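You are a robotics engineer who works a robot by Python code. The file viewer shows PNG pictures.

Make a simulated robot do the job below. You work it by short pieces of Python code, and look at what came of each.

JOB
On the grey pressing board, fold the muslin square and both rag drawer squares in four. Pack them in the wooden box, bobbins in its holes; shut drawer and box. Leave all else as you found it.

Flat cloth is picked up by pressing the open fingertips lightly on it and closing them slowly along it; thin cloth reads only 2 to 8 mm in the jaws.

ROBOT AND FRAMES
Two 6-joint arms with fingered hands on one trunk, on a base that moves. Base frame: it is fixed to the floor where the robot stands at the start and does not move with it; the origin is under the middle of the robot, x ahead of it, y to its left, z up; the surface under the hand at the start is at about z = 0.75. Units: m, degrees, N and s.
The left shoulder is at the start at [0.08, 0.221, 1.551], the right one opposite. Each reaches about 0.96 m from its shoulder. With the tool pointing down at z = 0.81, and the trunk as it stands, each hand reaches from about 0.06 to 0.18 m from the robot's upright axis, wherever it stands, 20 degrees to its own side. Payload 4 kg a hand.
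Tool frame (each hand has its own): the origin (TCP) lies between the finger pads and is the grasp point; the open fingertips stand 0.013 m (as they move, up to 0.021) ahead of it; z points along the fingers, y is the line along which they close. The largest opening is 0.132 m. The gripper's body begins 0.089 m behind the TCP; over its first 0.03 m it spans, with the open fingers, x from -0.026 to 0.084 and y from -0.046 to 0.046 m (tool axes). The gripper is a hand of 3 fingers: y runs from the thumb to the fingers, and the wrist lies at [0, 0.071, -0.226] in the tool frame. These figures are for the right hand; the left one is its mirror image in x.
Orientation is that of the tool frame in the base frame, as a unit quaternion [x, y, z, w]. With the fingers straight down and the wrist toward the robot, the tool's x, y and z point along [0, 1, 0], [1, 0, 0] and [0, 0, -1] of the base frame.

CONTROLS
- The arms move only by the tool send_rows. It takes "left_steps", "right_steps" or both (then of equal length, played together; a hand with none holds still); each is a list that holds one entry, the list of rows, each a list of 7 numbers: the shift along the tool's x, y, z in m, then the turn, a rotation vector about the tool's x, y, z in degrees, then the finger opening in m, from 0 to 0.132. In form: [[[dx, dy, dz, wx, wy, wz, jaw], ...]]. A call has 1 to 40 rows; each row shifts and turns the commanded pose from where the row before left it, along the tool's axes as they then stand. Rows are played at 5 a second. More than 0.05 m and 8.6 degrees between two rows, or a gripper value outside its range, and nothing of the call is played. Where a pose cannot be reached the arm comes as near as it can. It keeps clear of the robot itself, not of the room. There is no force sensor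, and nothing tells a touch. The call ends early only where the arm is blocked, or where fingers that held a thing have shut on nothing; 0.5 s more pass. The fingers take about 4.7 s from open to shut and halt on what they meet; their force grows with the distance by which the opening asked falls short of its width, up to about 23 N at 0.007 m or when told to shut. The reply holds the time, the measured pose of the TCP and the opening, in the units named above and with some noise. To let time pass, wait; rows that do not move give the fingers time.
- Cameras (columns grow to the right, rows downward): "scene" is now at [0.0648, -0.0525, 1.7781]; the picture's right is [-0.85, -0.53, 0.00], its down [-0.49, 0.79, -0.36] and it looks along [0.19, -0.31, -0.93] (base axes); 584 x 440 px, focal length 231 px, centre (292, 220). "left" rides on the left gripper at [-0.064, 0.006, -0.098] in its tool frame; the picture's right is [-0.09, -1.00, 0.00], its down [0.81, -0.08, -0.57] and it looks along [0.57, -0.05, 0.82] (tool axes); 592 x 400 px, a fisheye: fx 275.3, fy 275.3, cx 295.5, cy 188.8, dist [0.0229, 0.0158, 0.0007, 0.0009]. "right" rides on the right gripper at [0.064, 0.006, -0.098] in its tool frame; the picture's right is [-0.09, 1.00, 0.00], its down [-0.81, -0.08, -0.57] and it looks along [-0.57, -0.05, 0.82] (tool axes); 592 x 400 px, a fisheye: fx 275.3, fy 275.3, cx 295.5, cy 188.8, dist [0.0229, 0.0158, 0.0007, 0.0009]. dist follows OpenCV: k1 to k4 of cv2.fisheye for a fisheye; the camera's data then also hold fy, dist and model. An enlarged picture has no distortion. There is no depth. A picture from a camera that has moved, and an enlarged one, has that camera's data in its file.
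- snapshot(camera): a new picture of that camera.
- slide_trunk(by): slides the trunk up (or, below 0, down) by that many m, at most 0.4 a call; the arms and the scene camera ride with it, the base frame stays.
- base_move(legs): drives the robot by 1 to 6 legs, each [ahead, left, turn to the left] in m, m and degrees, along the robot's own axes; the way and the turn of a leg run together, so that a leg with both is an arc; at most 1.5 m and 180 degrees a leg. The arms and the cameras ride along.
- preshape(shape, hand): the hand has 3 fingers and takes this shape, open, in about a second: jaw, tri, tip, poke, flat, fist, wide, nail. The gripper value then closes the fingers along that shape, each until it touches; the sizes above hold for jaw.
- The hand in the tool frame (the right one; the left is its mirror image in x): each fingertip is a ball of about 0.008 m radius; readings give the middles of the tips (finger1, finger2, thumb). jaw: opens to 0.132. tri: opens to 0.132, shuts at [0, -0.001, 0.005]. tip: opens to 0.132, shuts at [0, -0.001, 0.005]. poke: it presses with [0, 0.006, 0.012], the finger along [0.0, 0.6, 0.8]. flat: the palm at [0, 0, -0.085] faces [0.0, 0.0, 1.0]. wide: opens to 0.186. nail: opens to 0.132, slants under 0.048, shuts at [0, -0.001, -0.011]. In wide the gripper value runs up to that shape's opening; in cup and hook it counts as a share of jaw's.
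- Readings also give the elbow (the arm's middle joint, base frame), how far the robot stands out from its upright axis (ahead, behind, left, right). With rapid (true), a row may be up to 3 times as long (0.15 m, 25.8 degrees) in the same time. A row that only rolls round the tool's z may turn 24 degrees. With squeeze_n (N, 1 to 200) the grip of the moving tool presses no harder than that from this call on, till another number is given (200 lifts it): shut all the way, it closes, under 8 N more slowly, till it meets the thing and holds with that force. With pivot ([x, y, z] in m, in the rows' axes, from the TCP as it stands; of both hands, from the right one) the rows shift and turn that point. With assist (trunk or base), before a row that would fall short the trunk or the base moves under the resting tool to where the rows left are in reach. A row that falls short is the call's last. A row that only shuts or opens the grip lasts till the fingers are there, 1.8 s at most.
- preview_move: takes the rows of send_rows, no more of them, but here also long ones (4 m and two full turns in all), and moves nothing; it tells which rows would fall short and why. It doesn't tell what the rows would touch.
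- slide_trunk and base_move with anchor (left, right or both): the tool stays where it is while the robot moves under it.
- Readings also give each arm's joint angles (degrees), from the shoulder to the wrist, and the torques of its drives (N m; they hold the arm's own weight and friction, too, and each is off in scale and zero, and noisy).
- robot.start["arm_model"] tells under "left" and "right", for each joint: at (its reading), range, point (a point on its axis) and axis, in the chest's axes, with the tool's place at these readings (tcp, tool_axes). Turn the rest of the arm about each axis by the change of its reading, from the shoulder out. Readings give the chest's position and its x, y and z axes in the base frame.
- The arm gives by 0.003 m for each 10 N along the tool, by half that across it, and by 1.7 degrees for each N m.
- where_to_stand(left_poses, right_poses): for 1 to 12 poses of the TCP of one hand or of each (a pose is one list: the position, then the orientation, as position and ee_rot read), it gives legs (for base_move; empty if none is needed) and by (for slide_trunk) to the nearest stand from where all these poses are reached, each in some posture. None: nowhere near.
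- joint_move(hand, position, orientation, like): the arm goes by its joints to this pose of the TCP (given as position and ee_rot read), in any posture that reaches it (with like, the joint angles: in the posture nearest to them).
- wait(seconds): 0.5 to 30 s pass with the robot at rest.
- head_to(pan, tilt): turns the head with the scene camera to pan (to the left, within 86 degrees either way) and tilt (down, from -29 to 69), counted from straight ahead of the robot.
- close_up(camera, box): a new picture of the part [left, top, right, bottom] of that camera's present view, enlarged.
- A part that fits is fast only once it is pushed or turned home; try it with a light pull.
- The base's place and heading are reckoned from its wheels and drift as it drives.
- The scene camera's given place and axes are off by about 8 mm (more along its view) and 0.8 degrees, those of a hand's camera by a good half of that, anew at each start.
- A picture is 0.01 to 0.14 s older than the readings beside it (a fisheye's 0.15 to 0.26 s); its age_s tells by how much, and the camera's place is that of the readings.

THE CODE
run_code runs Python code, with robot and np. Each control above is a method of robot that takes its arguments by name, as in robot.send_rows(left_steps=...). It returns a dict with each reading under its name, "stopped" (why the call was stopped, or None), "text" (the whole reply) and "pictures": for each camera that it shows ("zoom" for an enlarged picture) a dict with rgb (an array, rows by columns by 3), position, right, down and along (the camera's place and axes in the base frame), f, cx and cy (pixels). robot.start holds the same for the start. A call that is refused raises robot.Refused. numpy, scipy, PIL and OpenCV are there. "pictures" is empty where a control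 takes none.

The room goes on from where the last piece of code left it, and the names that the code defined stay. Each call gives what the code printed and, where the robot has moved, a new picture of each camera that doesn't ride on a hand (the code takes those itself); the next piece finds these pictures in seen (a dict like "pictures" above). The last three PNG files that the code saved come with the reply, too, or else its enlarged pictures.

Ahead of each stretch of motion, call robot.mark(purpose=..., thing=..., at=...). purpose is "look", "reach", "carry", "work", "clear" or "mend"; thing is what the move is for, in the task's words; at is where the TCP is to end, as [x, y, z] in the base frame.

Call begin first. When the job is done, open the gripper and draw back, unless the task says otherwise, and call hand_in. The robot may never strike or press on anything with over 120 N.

Request:
begin()

```text
The code runs in /workdir/runs/start0.
t: 0.0
left_position: [0.3356, -0.0572, 0.8779]
left_ee_rot: [0.707, 0.707, -0.001, 0.001]
left_grip_width: 0.1319
left_shape: jaw
left_fingertips: [[-0.0119, 0.0729, 0.0053], [0.0117, 0.0741, 0.0051], [0.0003, -0.0754, 0.0036]]
left_joint angles: [-40.4, 8.3, 0.0, 74.4, 27.0, -112.7, 44.2]
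left_joint torques: [0.15, 12.0, -0.06, 3.93, 0.24, -0.22, -0.08]
left_elbow: [0.15, 0.161, 1.185]
right_position: [0.3576, -0.4044, 0.8554]
right_ee_rot: [0.707, 0.707, 0.0, 0.0]
right_grip_width: 0.1319
right_shape: jaw
right_fingertips: [[0.0122, 0.0734, 0.0051], [-0.0125, 0.0734, 0.005], [-0.0002, -0.0746, 0.0042]]
right_joint angles: [27.8, 3.5, 0.0, 76.5, -19.3, -115.2, -30.5]
right_joint torques: [0.37, 8.7, 0.12, 6.79, -0.2, -0.41, -0.04]
right_elbow: [0.134, -0.249, 1.179]
trunk travel left (down, up): [-0.803, 0.037]
robot x, y, heading: [-0.0005, 0.001, -0.0]
stands out: [0.49, 0.29, 0.32, 0.46]
chest position: [0.0026, -0.0016, 1.5506]
chest axes: [[1.0, 0.0, -0.0017], [0.0, 1.0, 0.001], [0.0017, -0.001, 1.0]]
head pan, tilt: [-58.0, 68.7]
at 0 s; pictures: scene
```

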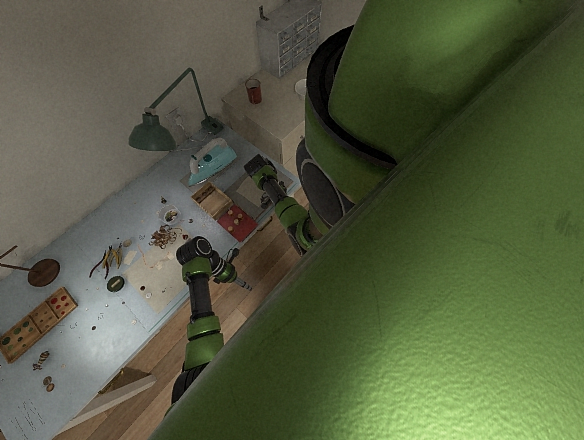

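```python
import numpy as np
from PIL import Image
print(robot.start.keys())
print(robot.start['arm_model'])
def save(p,name,scale=1):
    im=Image.fromarray(np.asarray(p['rgb']).astype(np.uint8))
    if scale!=1: im=im.resize((int(im.width*scale),int(im.height*scale)),Image.LANCZOS)
    im.save(name)
r=robot.close_up(camera='scene',box=[150,120,330,280])
print(r['pictures'].keys(), {k:v for k,v in r['pictures']['zoom'].items() if k!='rgb'}, r['pictures']['zoom']['rgb'].shape)
save(r['pictures']['zoom'],'z.png')
r=robot.snapshot(camera='left'); save(r['pictures']['left'],'l.png',1.5)
print({k:v for k,v in r['pictures']['left'].items() if k!='rgb'})
r=robot.snapshot(camera='right'); save(r['pictures']['right'],'r.png',1.5)
```

```text
dict_keys(['stopped', 'text', 't', 'left_position', 'left_ee_rot', 'left_grip_width', 'left_shape', 'left_fingertips', 'left_joint angles', 'left_joint torques', 'left_elbow', 'right_position', 'right_ee_rot', 'right_grip_width', 'right_shape', 'right_fingertips', 'right_joint angles', 'right_joint torques', 'right_elbow', 'trunk travel left (down, up)', 'robot x, y, heading', 'stands out', 'chest position', 'chest axes', 'head pan, tilt', 'pictures', 'arm_model'])
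{'left': {'at': [-40.42, 8.33, 0.0, 74.41, 26.96, -112.74, 44.17], 'range': [[-107.0, 107.0], [-66.0, 124.0], [0.0, 0.0], [2.0, 147.0], [-164.0, 164.0], [-115.0, 115.0], [-172.0, 172.0]], 'point': [[0.0772, 0.2225, 0.1037], [0.0774, 0.2224, 0.0], [0.0899, 0.2117, -0.1112], [0.1479, 0.1625, -0.3653], [0.227, 0.0951, -0.4166], [0.4027, -0.0545, -0.4456], [0.3578, -0.0547, -0.4993]], 'axis': [[-0.0017, 0.001, 1.0], [-0.6484, -0.7613, -0.0003], [0.0, 0.0, 0.0], [-0.6484, -0.7613, -0.0003], [-0.7554, 0.6433, 0.1245], [-0.535, -0.7153, 0.4495], [0.6408, 0.0031, 0.7677]], 'slides': [False, False, False, False, False, False, False], 'tcp': [0.3326, -0.0554, -0.6713], 'tool_axes': [[0.0002, 1.0, -0.0042], [1.0, -0.0002, 0.0026], [0.0026, -0.0042, -1.0]]}, 'right': {'at': [27.79, 3.55, 0.0, 76.51, -19.34, -115.17, -30.52], 'range': [[-107.0, 107.0], [-66.0, 124.0], [0.0, 0.0], [2.0, 147.0], [-164.0, 164.0], [-115.0, 115.0], [-172.0, 172.0]], 'point': [[0.0772, -0.2192, 0.1041], [0.0773, -0.2193, 0.0005], [0.0837, -0.2226, -0.1118], [0.132, -0.2481, -0.3713], [0.2217, -0.2954, -0.4274], [0.4244, -0.4022, -0.4671], [0.3796, -0.4023, -0.5209]], 'axis': [[0.0017, -0.001, -1.0], [-0.4662, -0.8847, 0.0001], [0.0, 0.0, 0.0], [-0.4662, -0.8847, 0.0001], [0.8717, -0.4593, -0.1708], [-0.3898, -0.8611, 0.3264], [-0.6395, -0.0019, -0.7688]], 'slides': [False, False, False, False, False, False, False], 'tcp': [0.3546, -0.4027, -0.693], 'tool_axes': [[-0.0008, 1.0, -0.0019], [1.0, 0.0008, 0.0042], [0.0042, -0.0019, -1.0]]}}
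dict_keys(['zoom']) {'position': array([ 0.0648, -0.0525,  1.7781]), 'right': array([-0.8483, -0.5296,  0.0009]), 'down': array([-0.4939,  0.7906, -0.362 ]), 'along': array([ 0.191 , -0.3075, -0.9322]), 'f': 635.7, 'cx': 435.0, 'cy': 275.0, 'age_s': 0.031} (440, 584, 3)
{'position': array([ 0.3417, -0.1206,  0.9769]), 'right': array([-0.9957, -0.0926,  0.0015]), 'down': array([-0.0751,  0.8155,  0.5738]), 'along': array([-0.0543,  0.5712, -0.819 ]), 'f': 275.3, 'cx': 295.5, 'cy': 188.8, 'fy': 275.3, 'dist': array([0.0229, 0.0158, 0.0007, 0.0009]), 'model': 'fisheye', 'age_s': 0.255}
at 0 s; pictures: z.png, l.png, r.png
```

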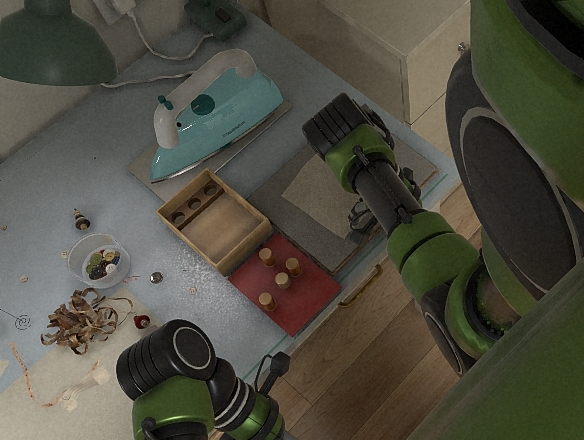

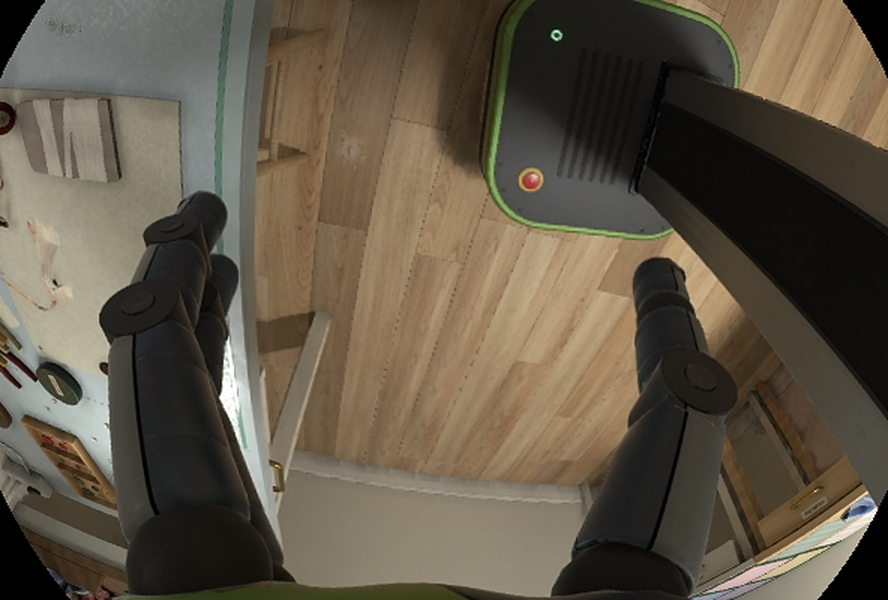

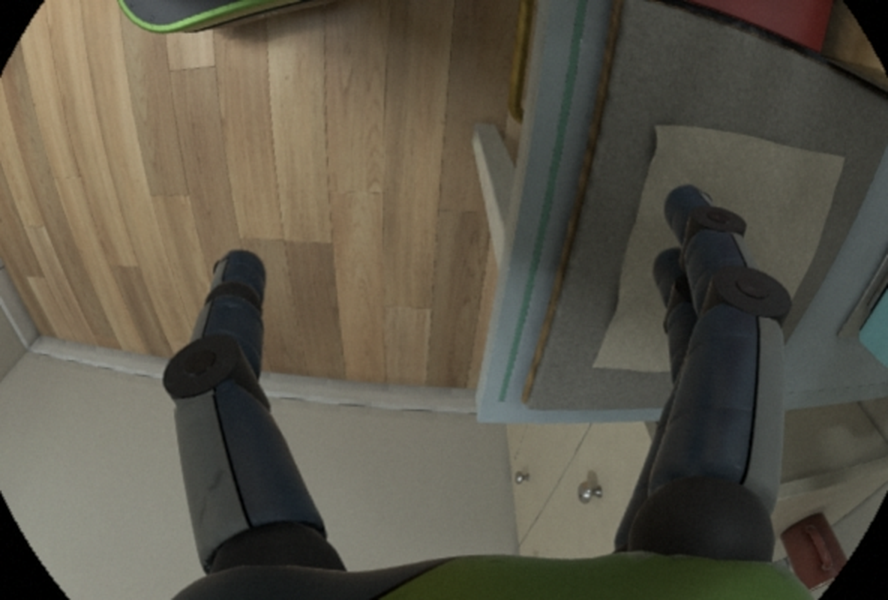

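```python
def cu(box,name,cam='scene',scale=1.5):
    r=robot.close_up(camera=cam,box=box); p=r['pictures']['zoom']; save(p,name,scale); return p
z1=cu([185,170,275,245],'z1.png',scale=2)
z2=cu([215,145,310,225],'z2.png',scale=2)
z3=cu([0,200,260,440],'z3.png',scale=2)
```

```text
at 0 s; pictures: z1.png, z2.png, z3.png
```

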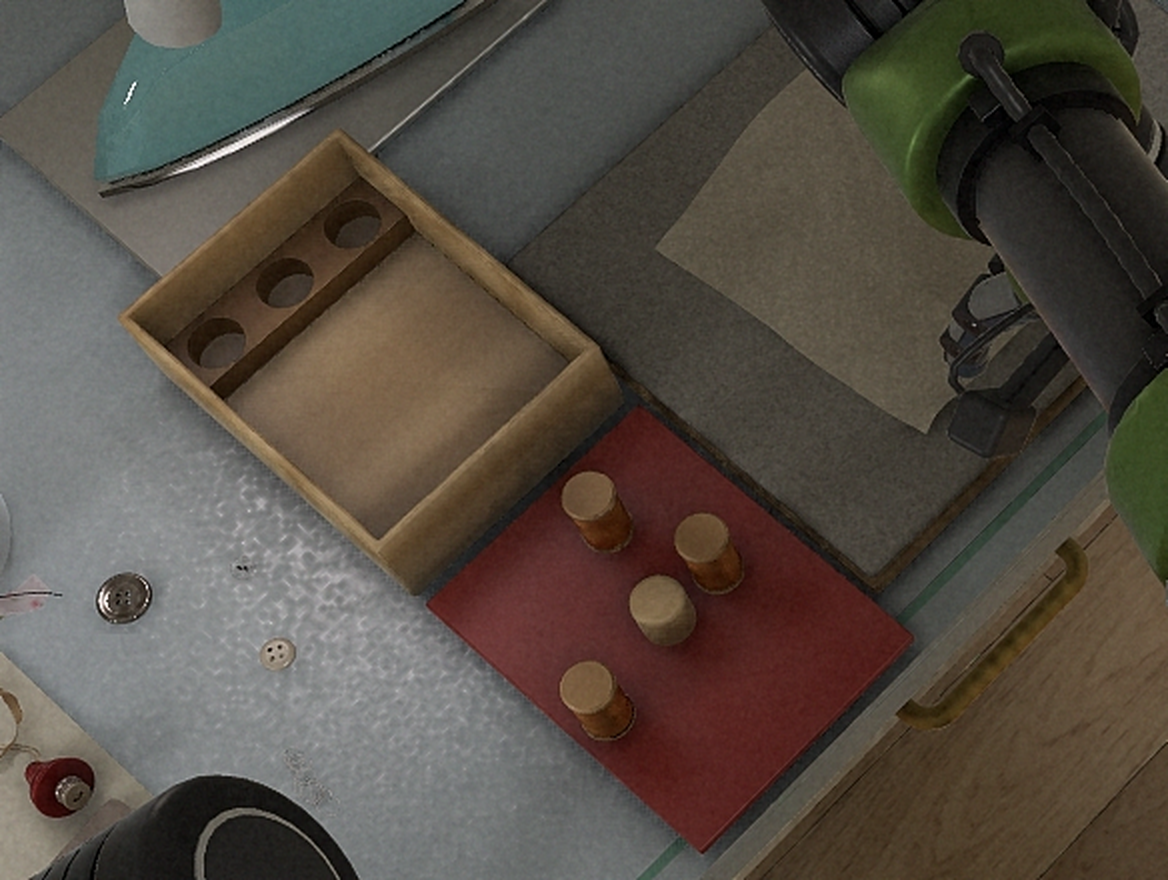

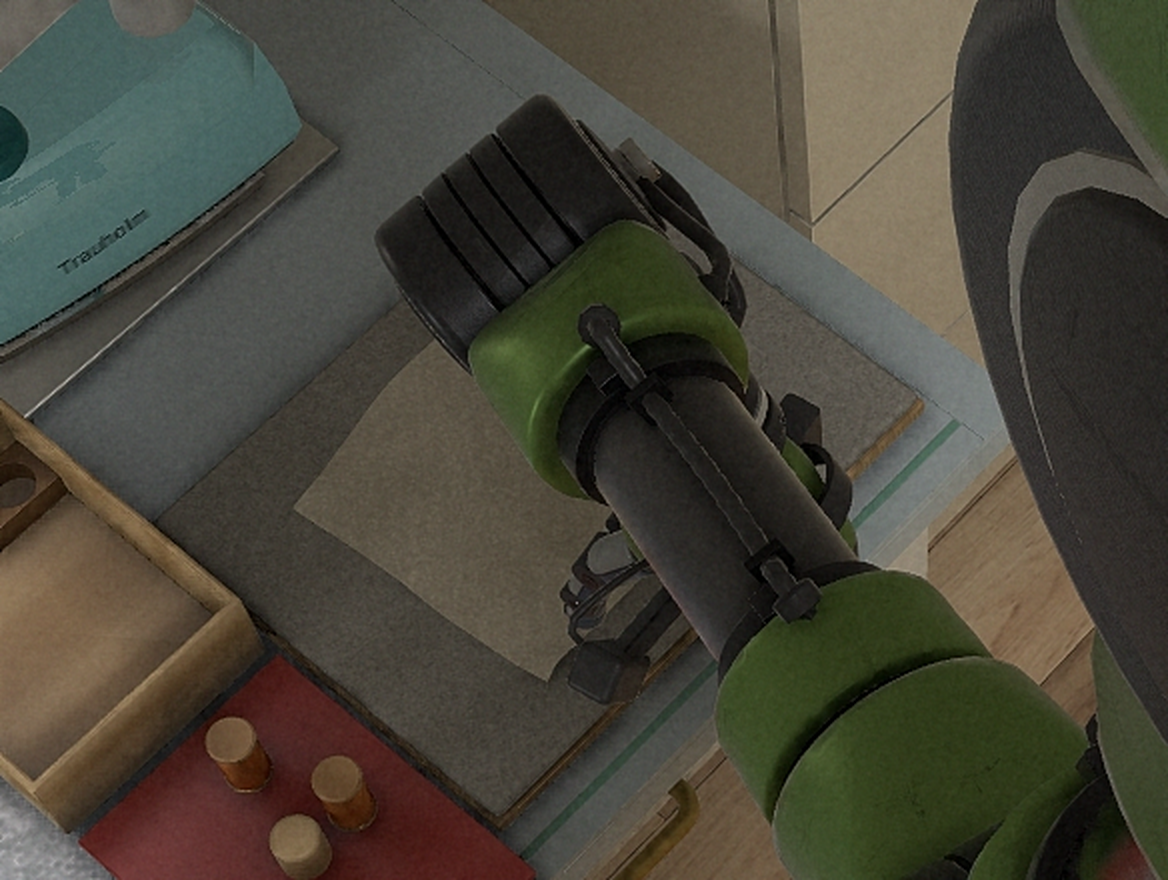

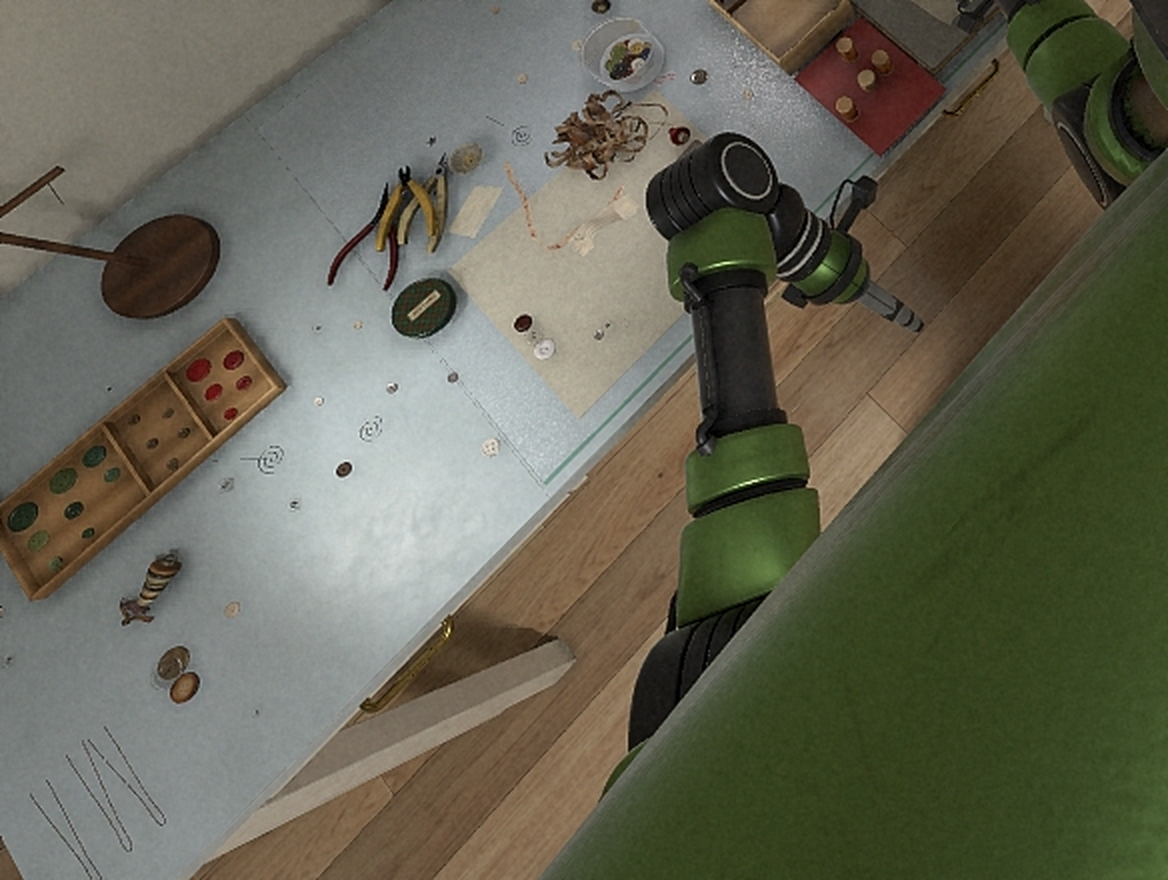

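```python
z1=cu([460,250,592,380],'z1.png',cam='left',scale=2)
z2=cu([130,200,260,380],'z2.png',cam='left',scale=2)
z3=cu([290,0,420,130],'z3.png',cam='right',scale=2)
```

```text
at 0 s; pictures: z1.png, z2.png, z3.png
```

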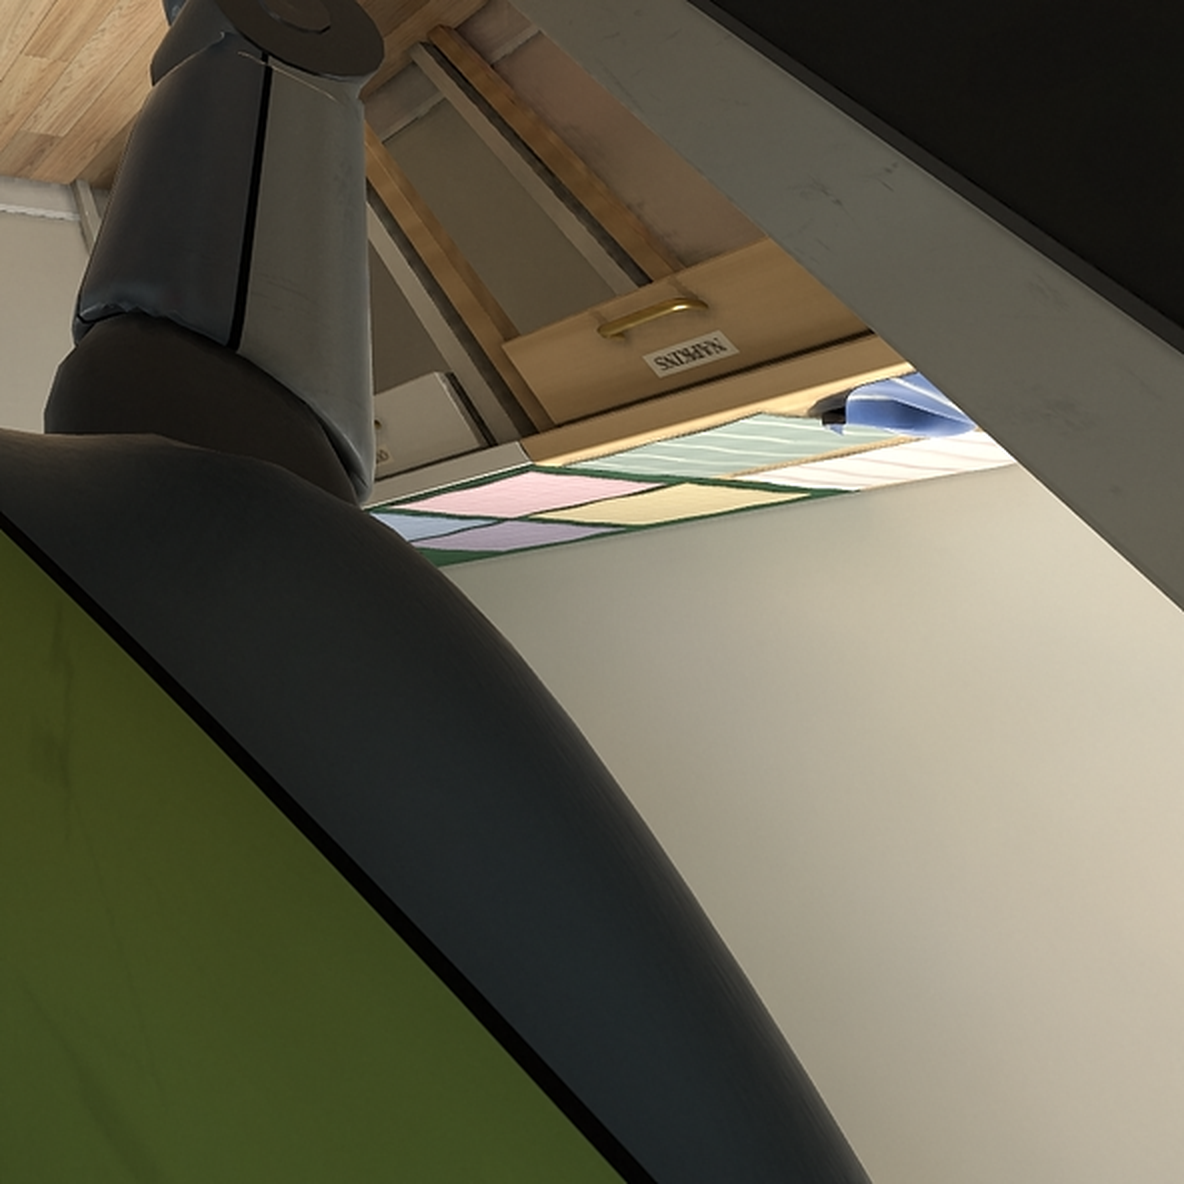

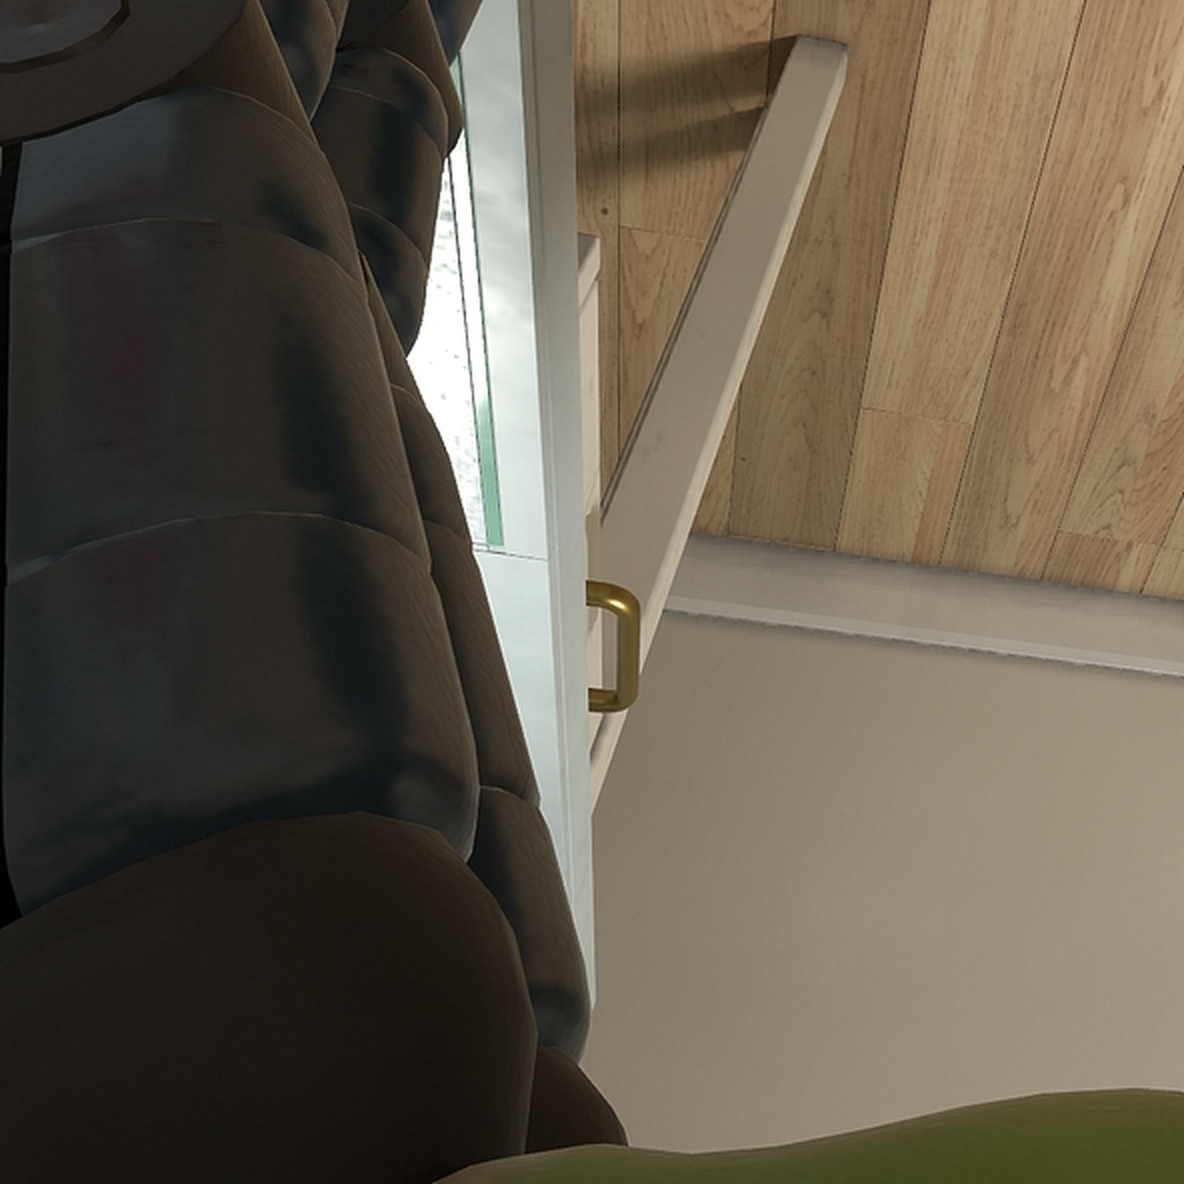

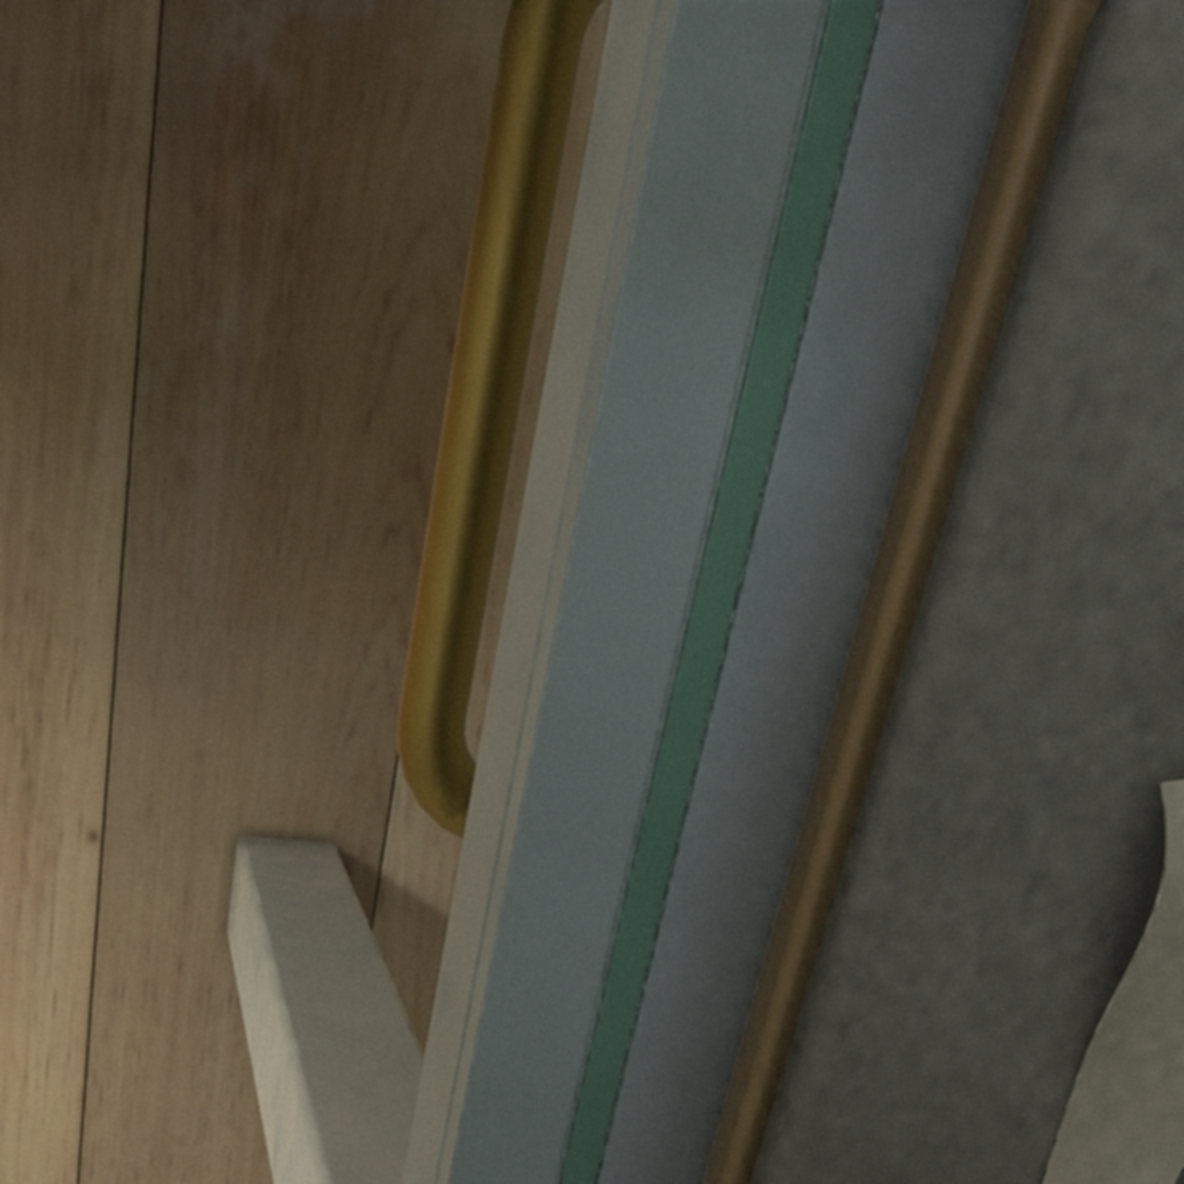

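```python
robot.mark(purpose='look',thing='rag drawer',at=[0.3356,-0.0572,0.8779])
r=robot.head_to(pan=80,tilt=25)
r=robot.snapshot(camera='scene'); pL=r['pictures']['scene']; save(pL,'a.png',2)
print({k:v for k,v in pL.items() if k!='rgb'})
```

```text
{'position': array([0.0509, 0.0984, 1.8429]), 'right': array([ 0.9847, -0.1744, -0.0019]), 'down': array([-0.0754, -0.4161, -0.9062]), 'along': array([ 0.1572,  0.8925, -0.4229]), 'f': 231.1, 'cx': 292.0, 'cy': 220.0, 'age_s': 0.036}
at 3 s; pictures: scene, a.png
```

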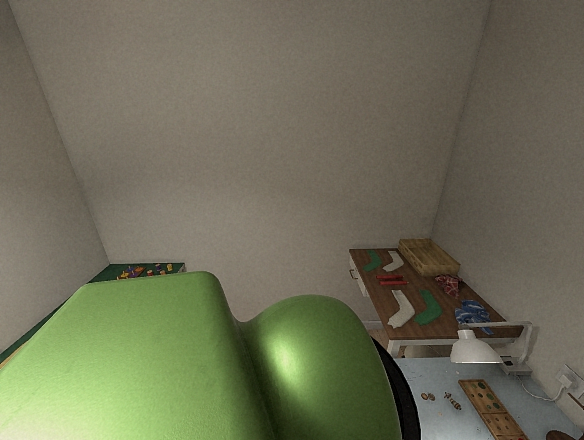

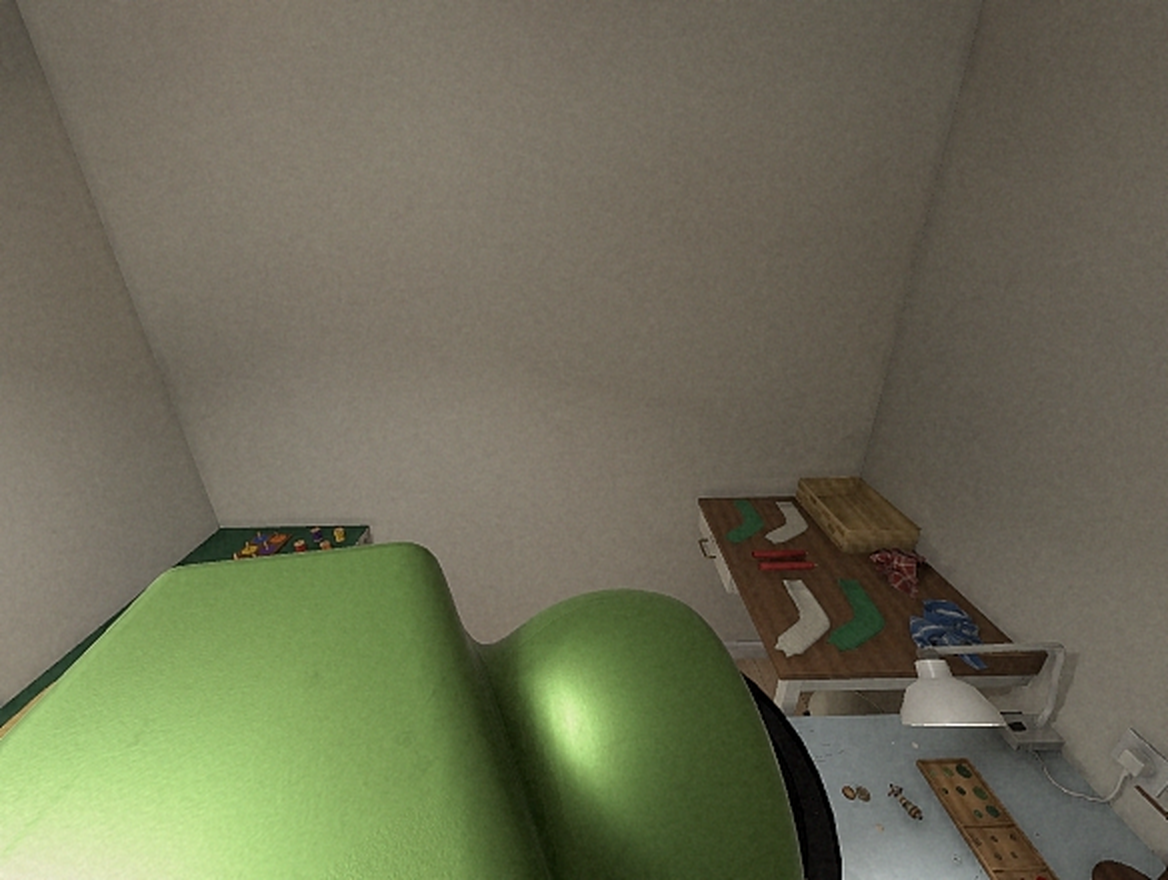

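```python
robot.mark(purpose='look',thing='pressing board',at=[0.3576,-0.4044,0.8554])
r=robot.head_to(pan=-20,tilt=58)
r=robot.snapshot(camera='scene'); pS=r['pictures']['scene']; save(pS,'a.png',2)
print({k:v for k,v in pS.items() if k!='rgb'})
```

```text
{'position': array([ 0.1031, -0.0272,  1.7906]), 'right': array([-3.426e-01, -9.395e-01, -3.000e-04]), 'down': array([-0.7978,  0.2911, -0.528 ]), 'along': array([ 0.4961, -0.1806, -0.8492]), 'f': 231.1, 'cx': 292.0, 'cy': 220.0, 'age_s': 0.025}
at 5 s; pictures: scene, a.png
```

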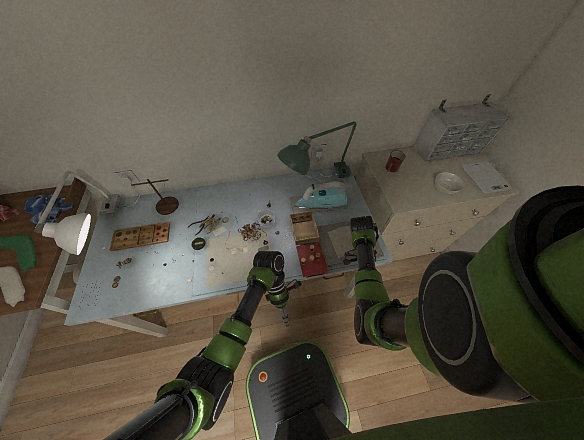

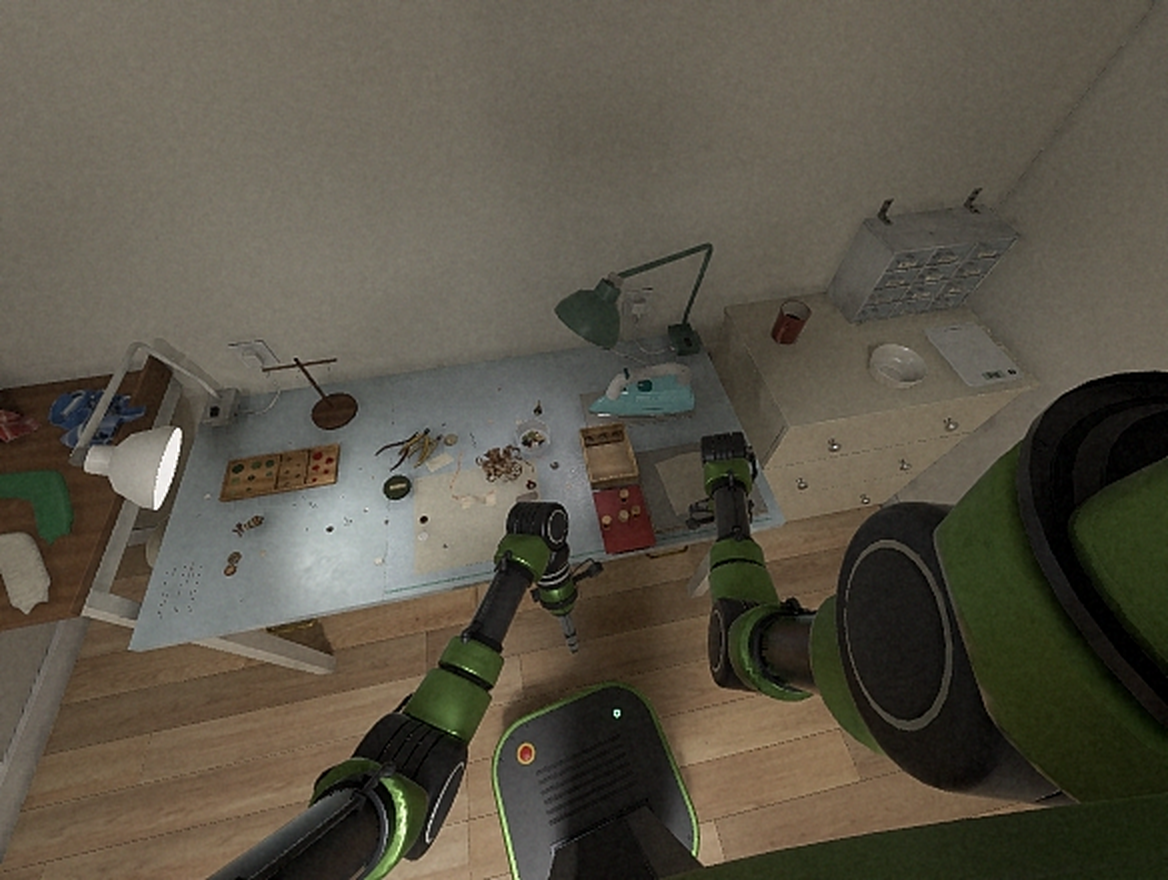

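```python
import cv2
from scipy.spatial.transform import Rotation as Rot
def ray(p,u,v):
    if p.get('model')=='fisheye':
        K=np.array([[p['f'],0,p['cx']],[0,p['fy'],p['cy']],[0,0,1.]])
        x,y=cv2.fisheye.undistortPoints(np.array([[[u,v]]],float),K,np.array(p['dist'],float).reshape(4,1))[0,0]
    else:
        x=(u-p['cx'])/p['f']; y=(v-p['cy'])/p.get('fy',p['f'])
    d=x*np.array(p['right'])+y*np.array(p['down'])+np.array(p['along'])
    return np.array(p['position']),d/np.linalg.norm(d)
def hit(p,u,v,z,s=1):
    o,d=ray(p,(u+0.5)/s-0.5,(v+0.5)/s-0.5); return o+d*(z-o[2])/d[2]
def proj(p,P):
    P=np.atleast_2d(P)-np.array(p['position'])
    c=np.stack([P@np.array(p['right']),P@np.array(p['down']),P@np.array(p['along'])],1)
    if p.get('model')=='fisheye':
        rr=np.hypot(c[:,0],c[:,1]); th=np.arctan2(rr,c[:,2]); k=p['dist']
        td=th*(1+k[0]*th**2+k[1]*th**4+k[2]*th**6+k[3]*th**8)
        return np.stack([p['cx']+p['f']*td*c[:,0]/np.maximum(rr,1e-9),p['cy']+p['fy']*td*c[:,1]/np.maximum(rr,1e-9)],1)
    return np.stack([p['cx']+p['f']*c[:,0]/c[:,2],p['cy']+p.get('fy',p['f'])*c[:,1]/c[:,2]],1)
def tri(rays):
    A=np.zeros((3,3));b=np.zeros(3)
    for o,d in rays:
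        M=np.eye(3)-np.outer(d,d);A+=M;b+=M@o
    X=np.linalg.solve(A,b)
    return X,[float(np.linalg.norm(np.cross(X-o,d))) for o,d in rays]
def rs(p,u,v,s=1): return ray(p,(u+0.5)/s-0.5,(v+0.5)/s-0.5)
np.set_printoptions(precision=4,suppress=True,linewidth=160)
zA=cu([420,95,520,170],'z1.png',scale=2)
zB=cu([280,190,400,290],'z2.png',scale=2)
zC=cu([285,205,350,285],'z3.png',scale=2)
for n,(u,v) in dict(tblFR=(785,524),tblFL=(130,650),handleL=(647,556),handleR=(688,551),iron=(640,400),lamp=(590,315)).items(): print(n,hit(pS,u,v,0.75,2))
print('leg',hit(pS,692,597,0,2),hit(pS,333,668,0,2),'base front',hit(pS,610,685,0.2,2))
```

```text
tblFR [ 0.3271 -0.6171  0.75  ]
tblFL [0.5538 0.8097 0.75  ]
handleL [ 0.3687 -0.2763  0.75  ]
handleR [ 0.347 -0.37   0.75 ]
iron [ 0.7833 -0.4405  0.75  ]
lamp [ 1.1478 -0.4265  0.75  ]
leg [ 0.3579 -0.5507  0.    ] [0.5711 0.738  0.    ] base front [ 0.1809 -0.1378  0.2   ]
at 5 s; pictures: z1.png, z2.png, z3.png
```

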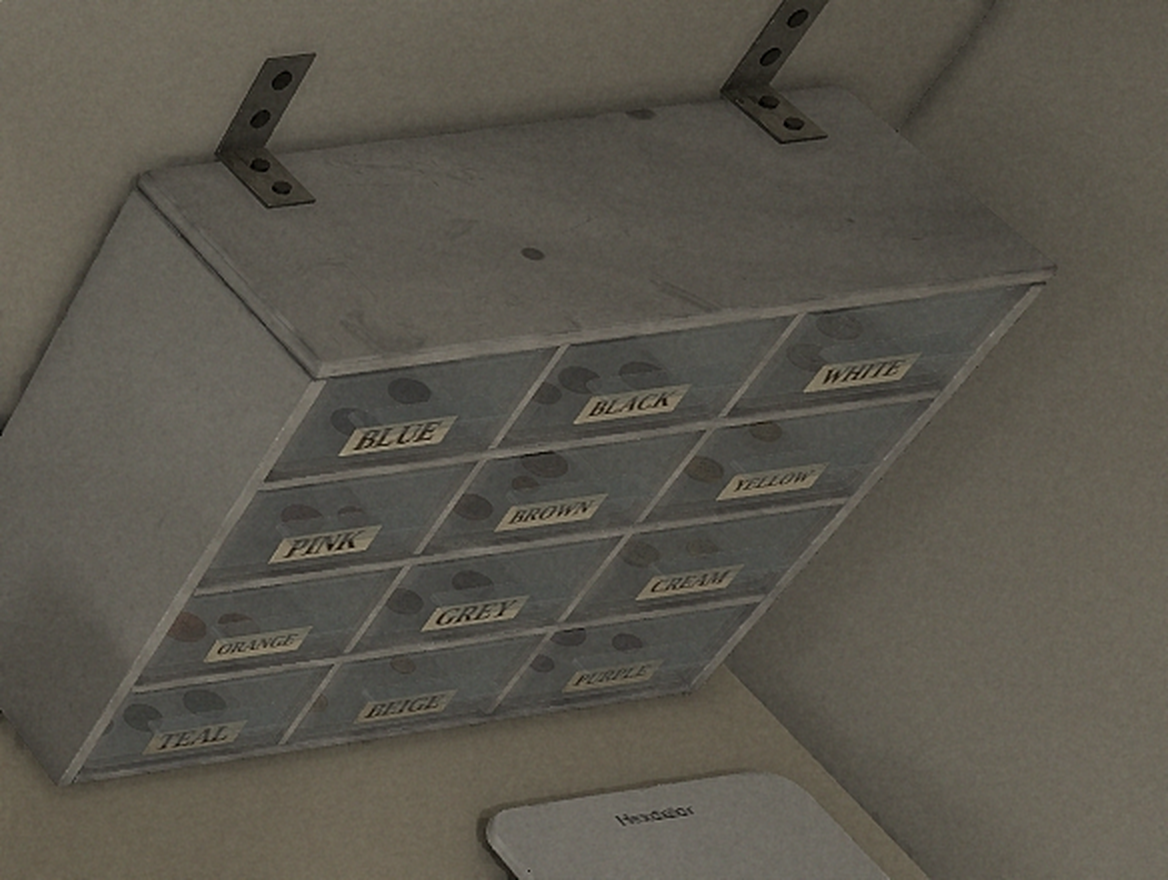

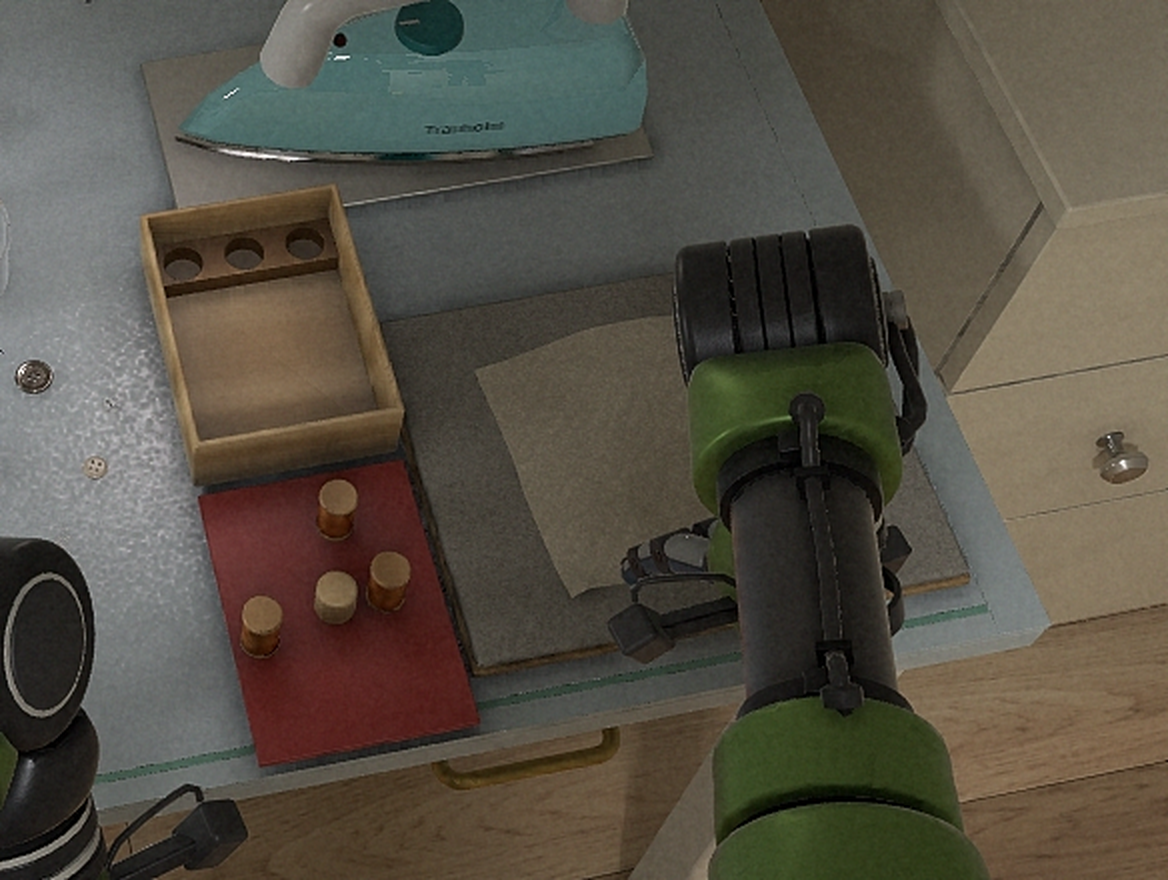

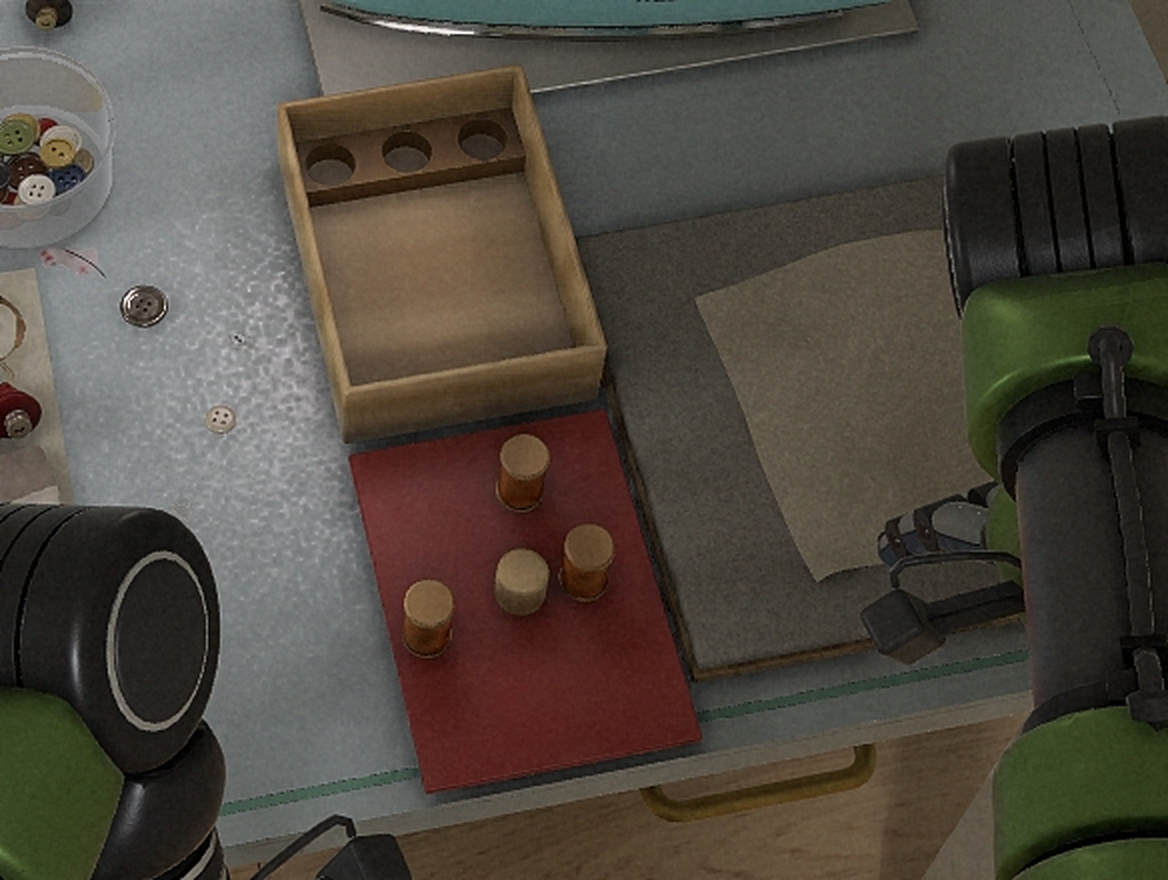

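```python
for n,(u,v,z) in dict(boardFL=(475,668,.762),boardFR=(970,575,.762),boardBL=(383,322,.762),tblFR=(1048,628,.75),
   musBL=(476,370,.763),musFL=(572,597,.763),lidFL=(259,764,.76),lidFR=(480,723,.76),lidBL=(199,497,.76),lidBR=(403,461,.76),
   boxFLb=(195,485,.75),boxFRb=(400,452,.75),boxFLt=(192,443,.81),boxFRt=(405,410,.81),boxBLt=(141,215,.81),boxBRt=(336,184,.81),hL=(440,780,.68),hR=(618,752,.68)).items(): print(n,hit(zB,u,v,z,2))
print(r['text'])
```

```text
boardFL [ 0.4106 -0.3155  0.762 ]
boardFR [ 0.3666 -0.5905  0.762 ]
boardBL [ 0.6225 -0.3538  0.762 ]
tblFR [ 0.3284 -0.6202  0.75  ]
musBL [ 0.5742 -0.3911  0.763 ]
musFL [ 0.4289 -0.3812  0.763 ]
lidFL [ 0.402  -0.1892  0.76  ]
lidFR [ 0.3828 -0.3059  0.76  ]
lidBL [ 0.5549 -0.2134  0.76  ]
lidBR [ 0.5364 -0.3291  0.76  ]
boxFLb [ 0.567  -0.2158  0.75  ]
boxFRb [ 0.5464 -0.3327  0.75  ]
boxFLt [ 0.5642 -0.2121  0.81  ]
boxFRt [ 0.5432 -0.3279  0.81  ]
boxBLt [ 0.7117 -0.2358  0.81  ]
boxBRt [ 0.6931 -0.3497  0.81  ]
hL [ 0.3823 -0.2929  0.68  ]
hR [ 0.3627 -0.393   0.68  ]
taken
at 5 s; pictures: none, as the robot has not moved
```

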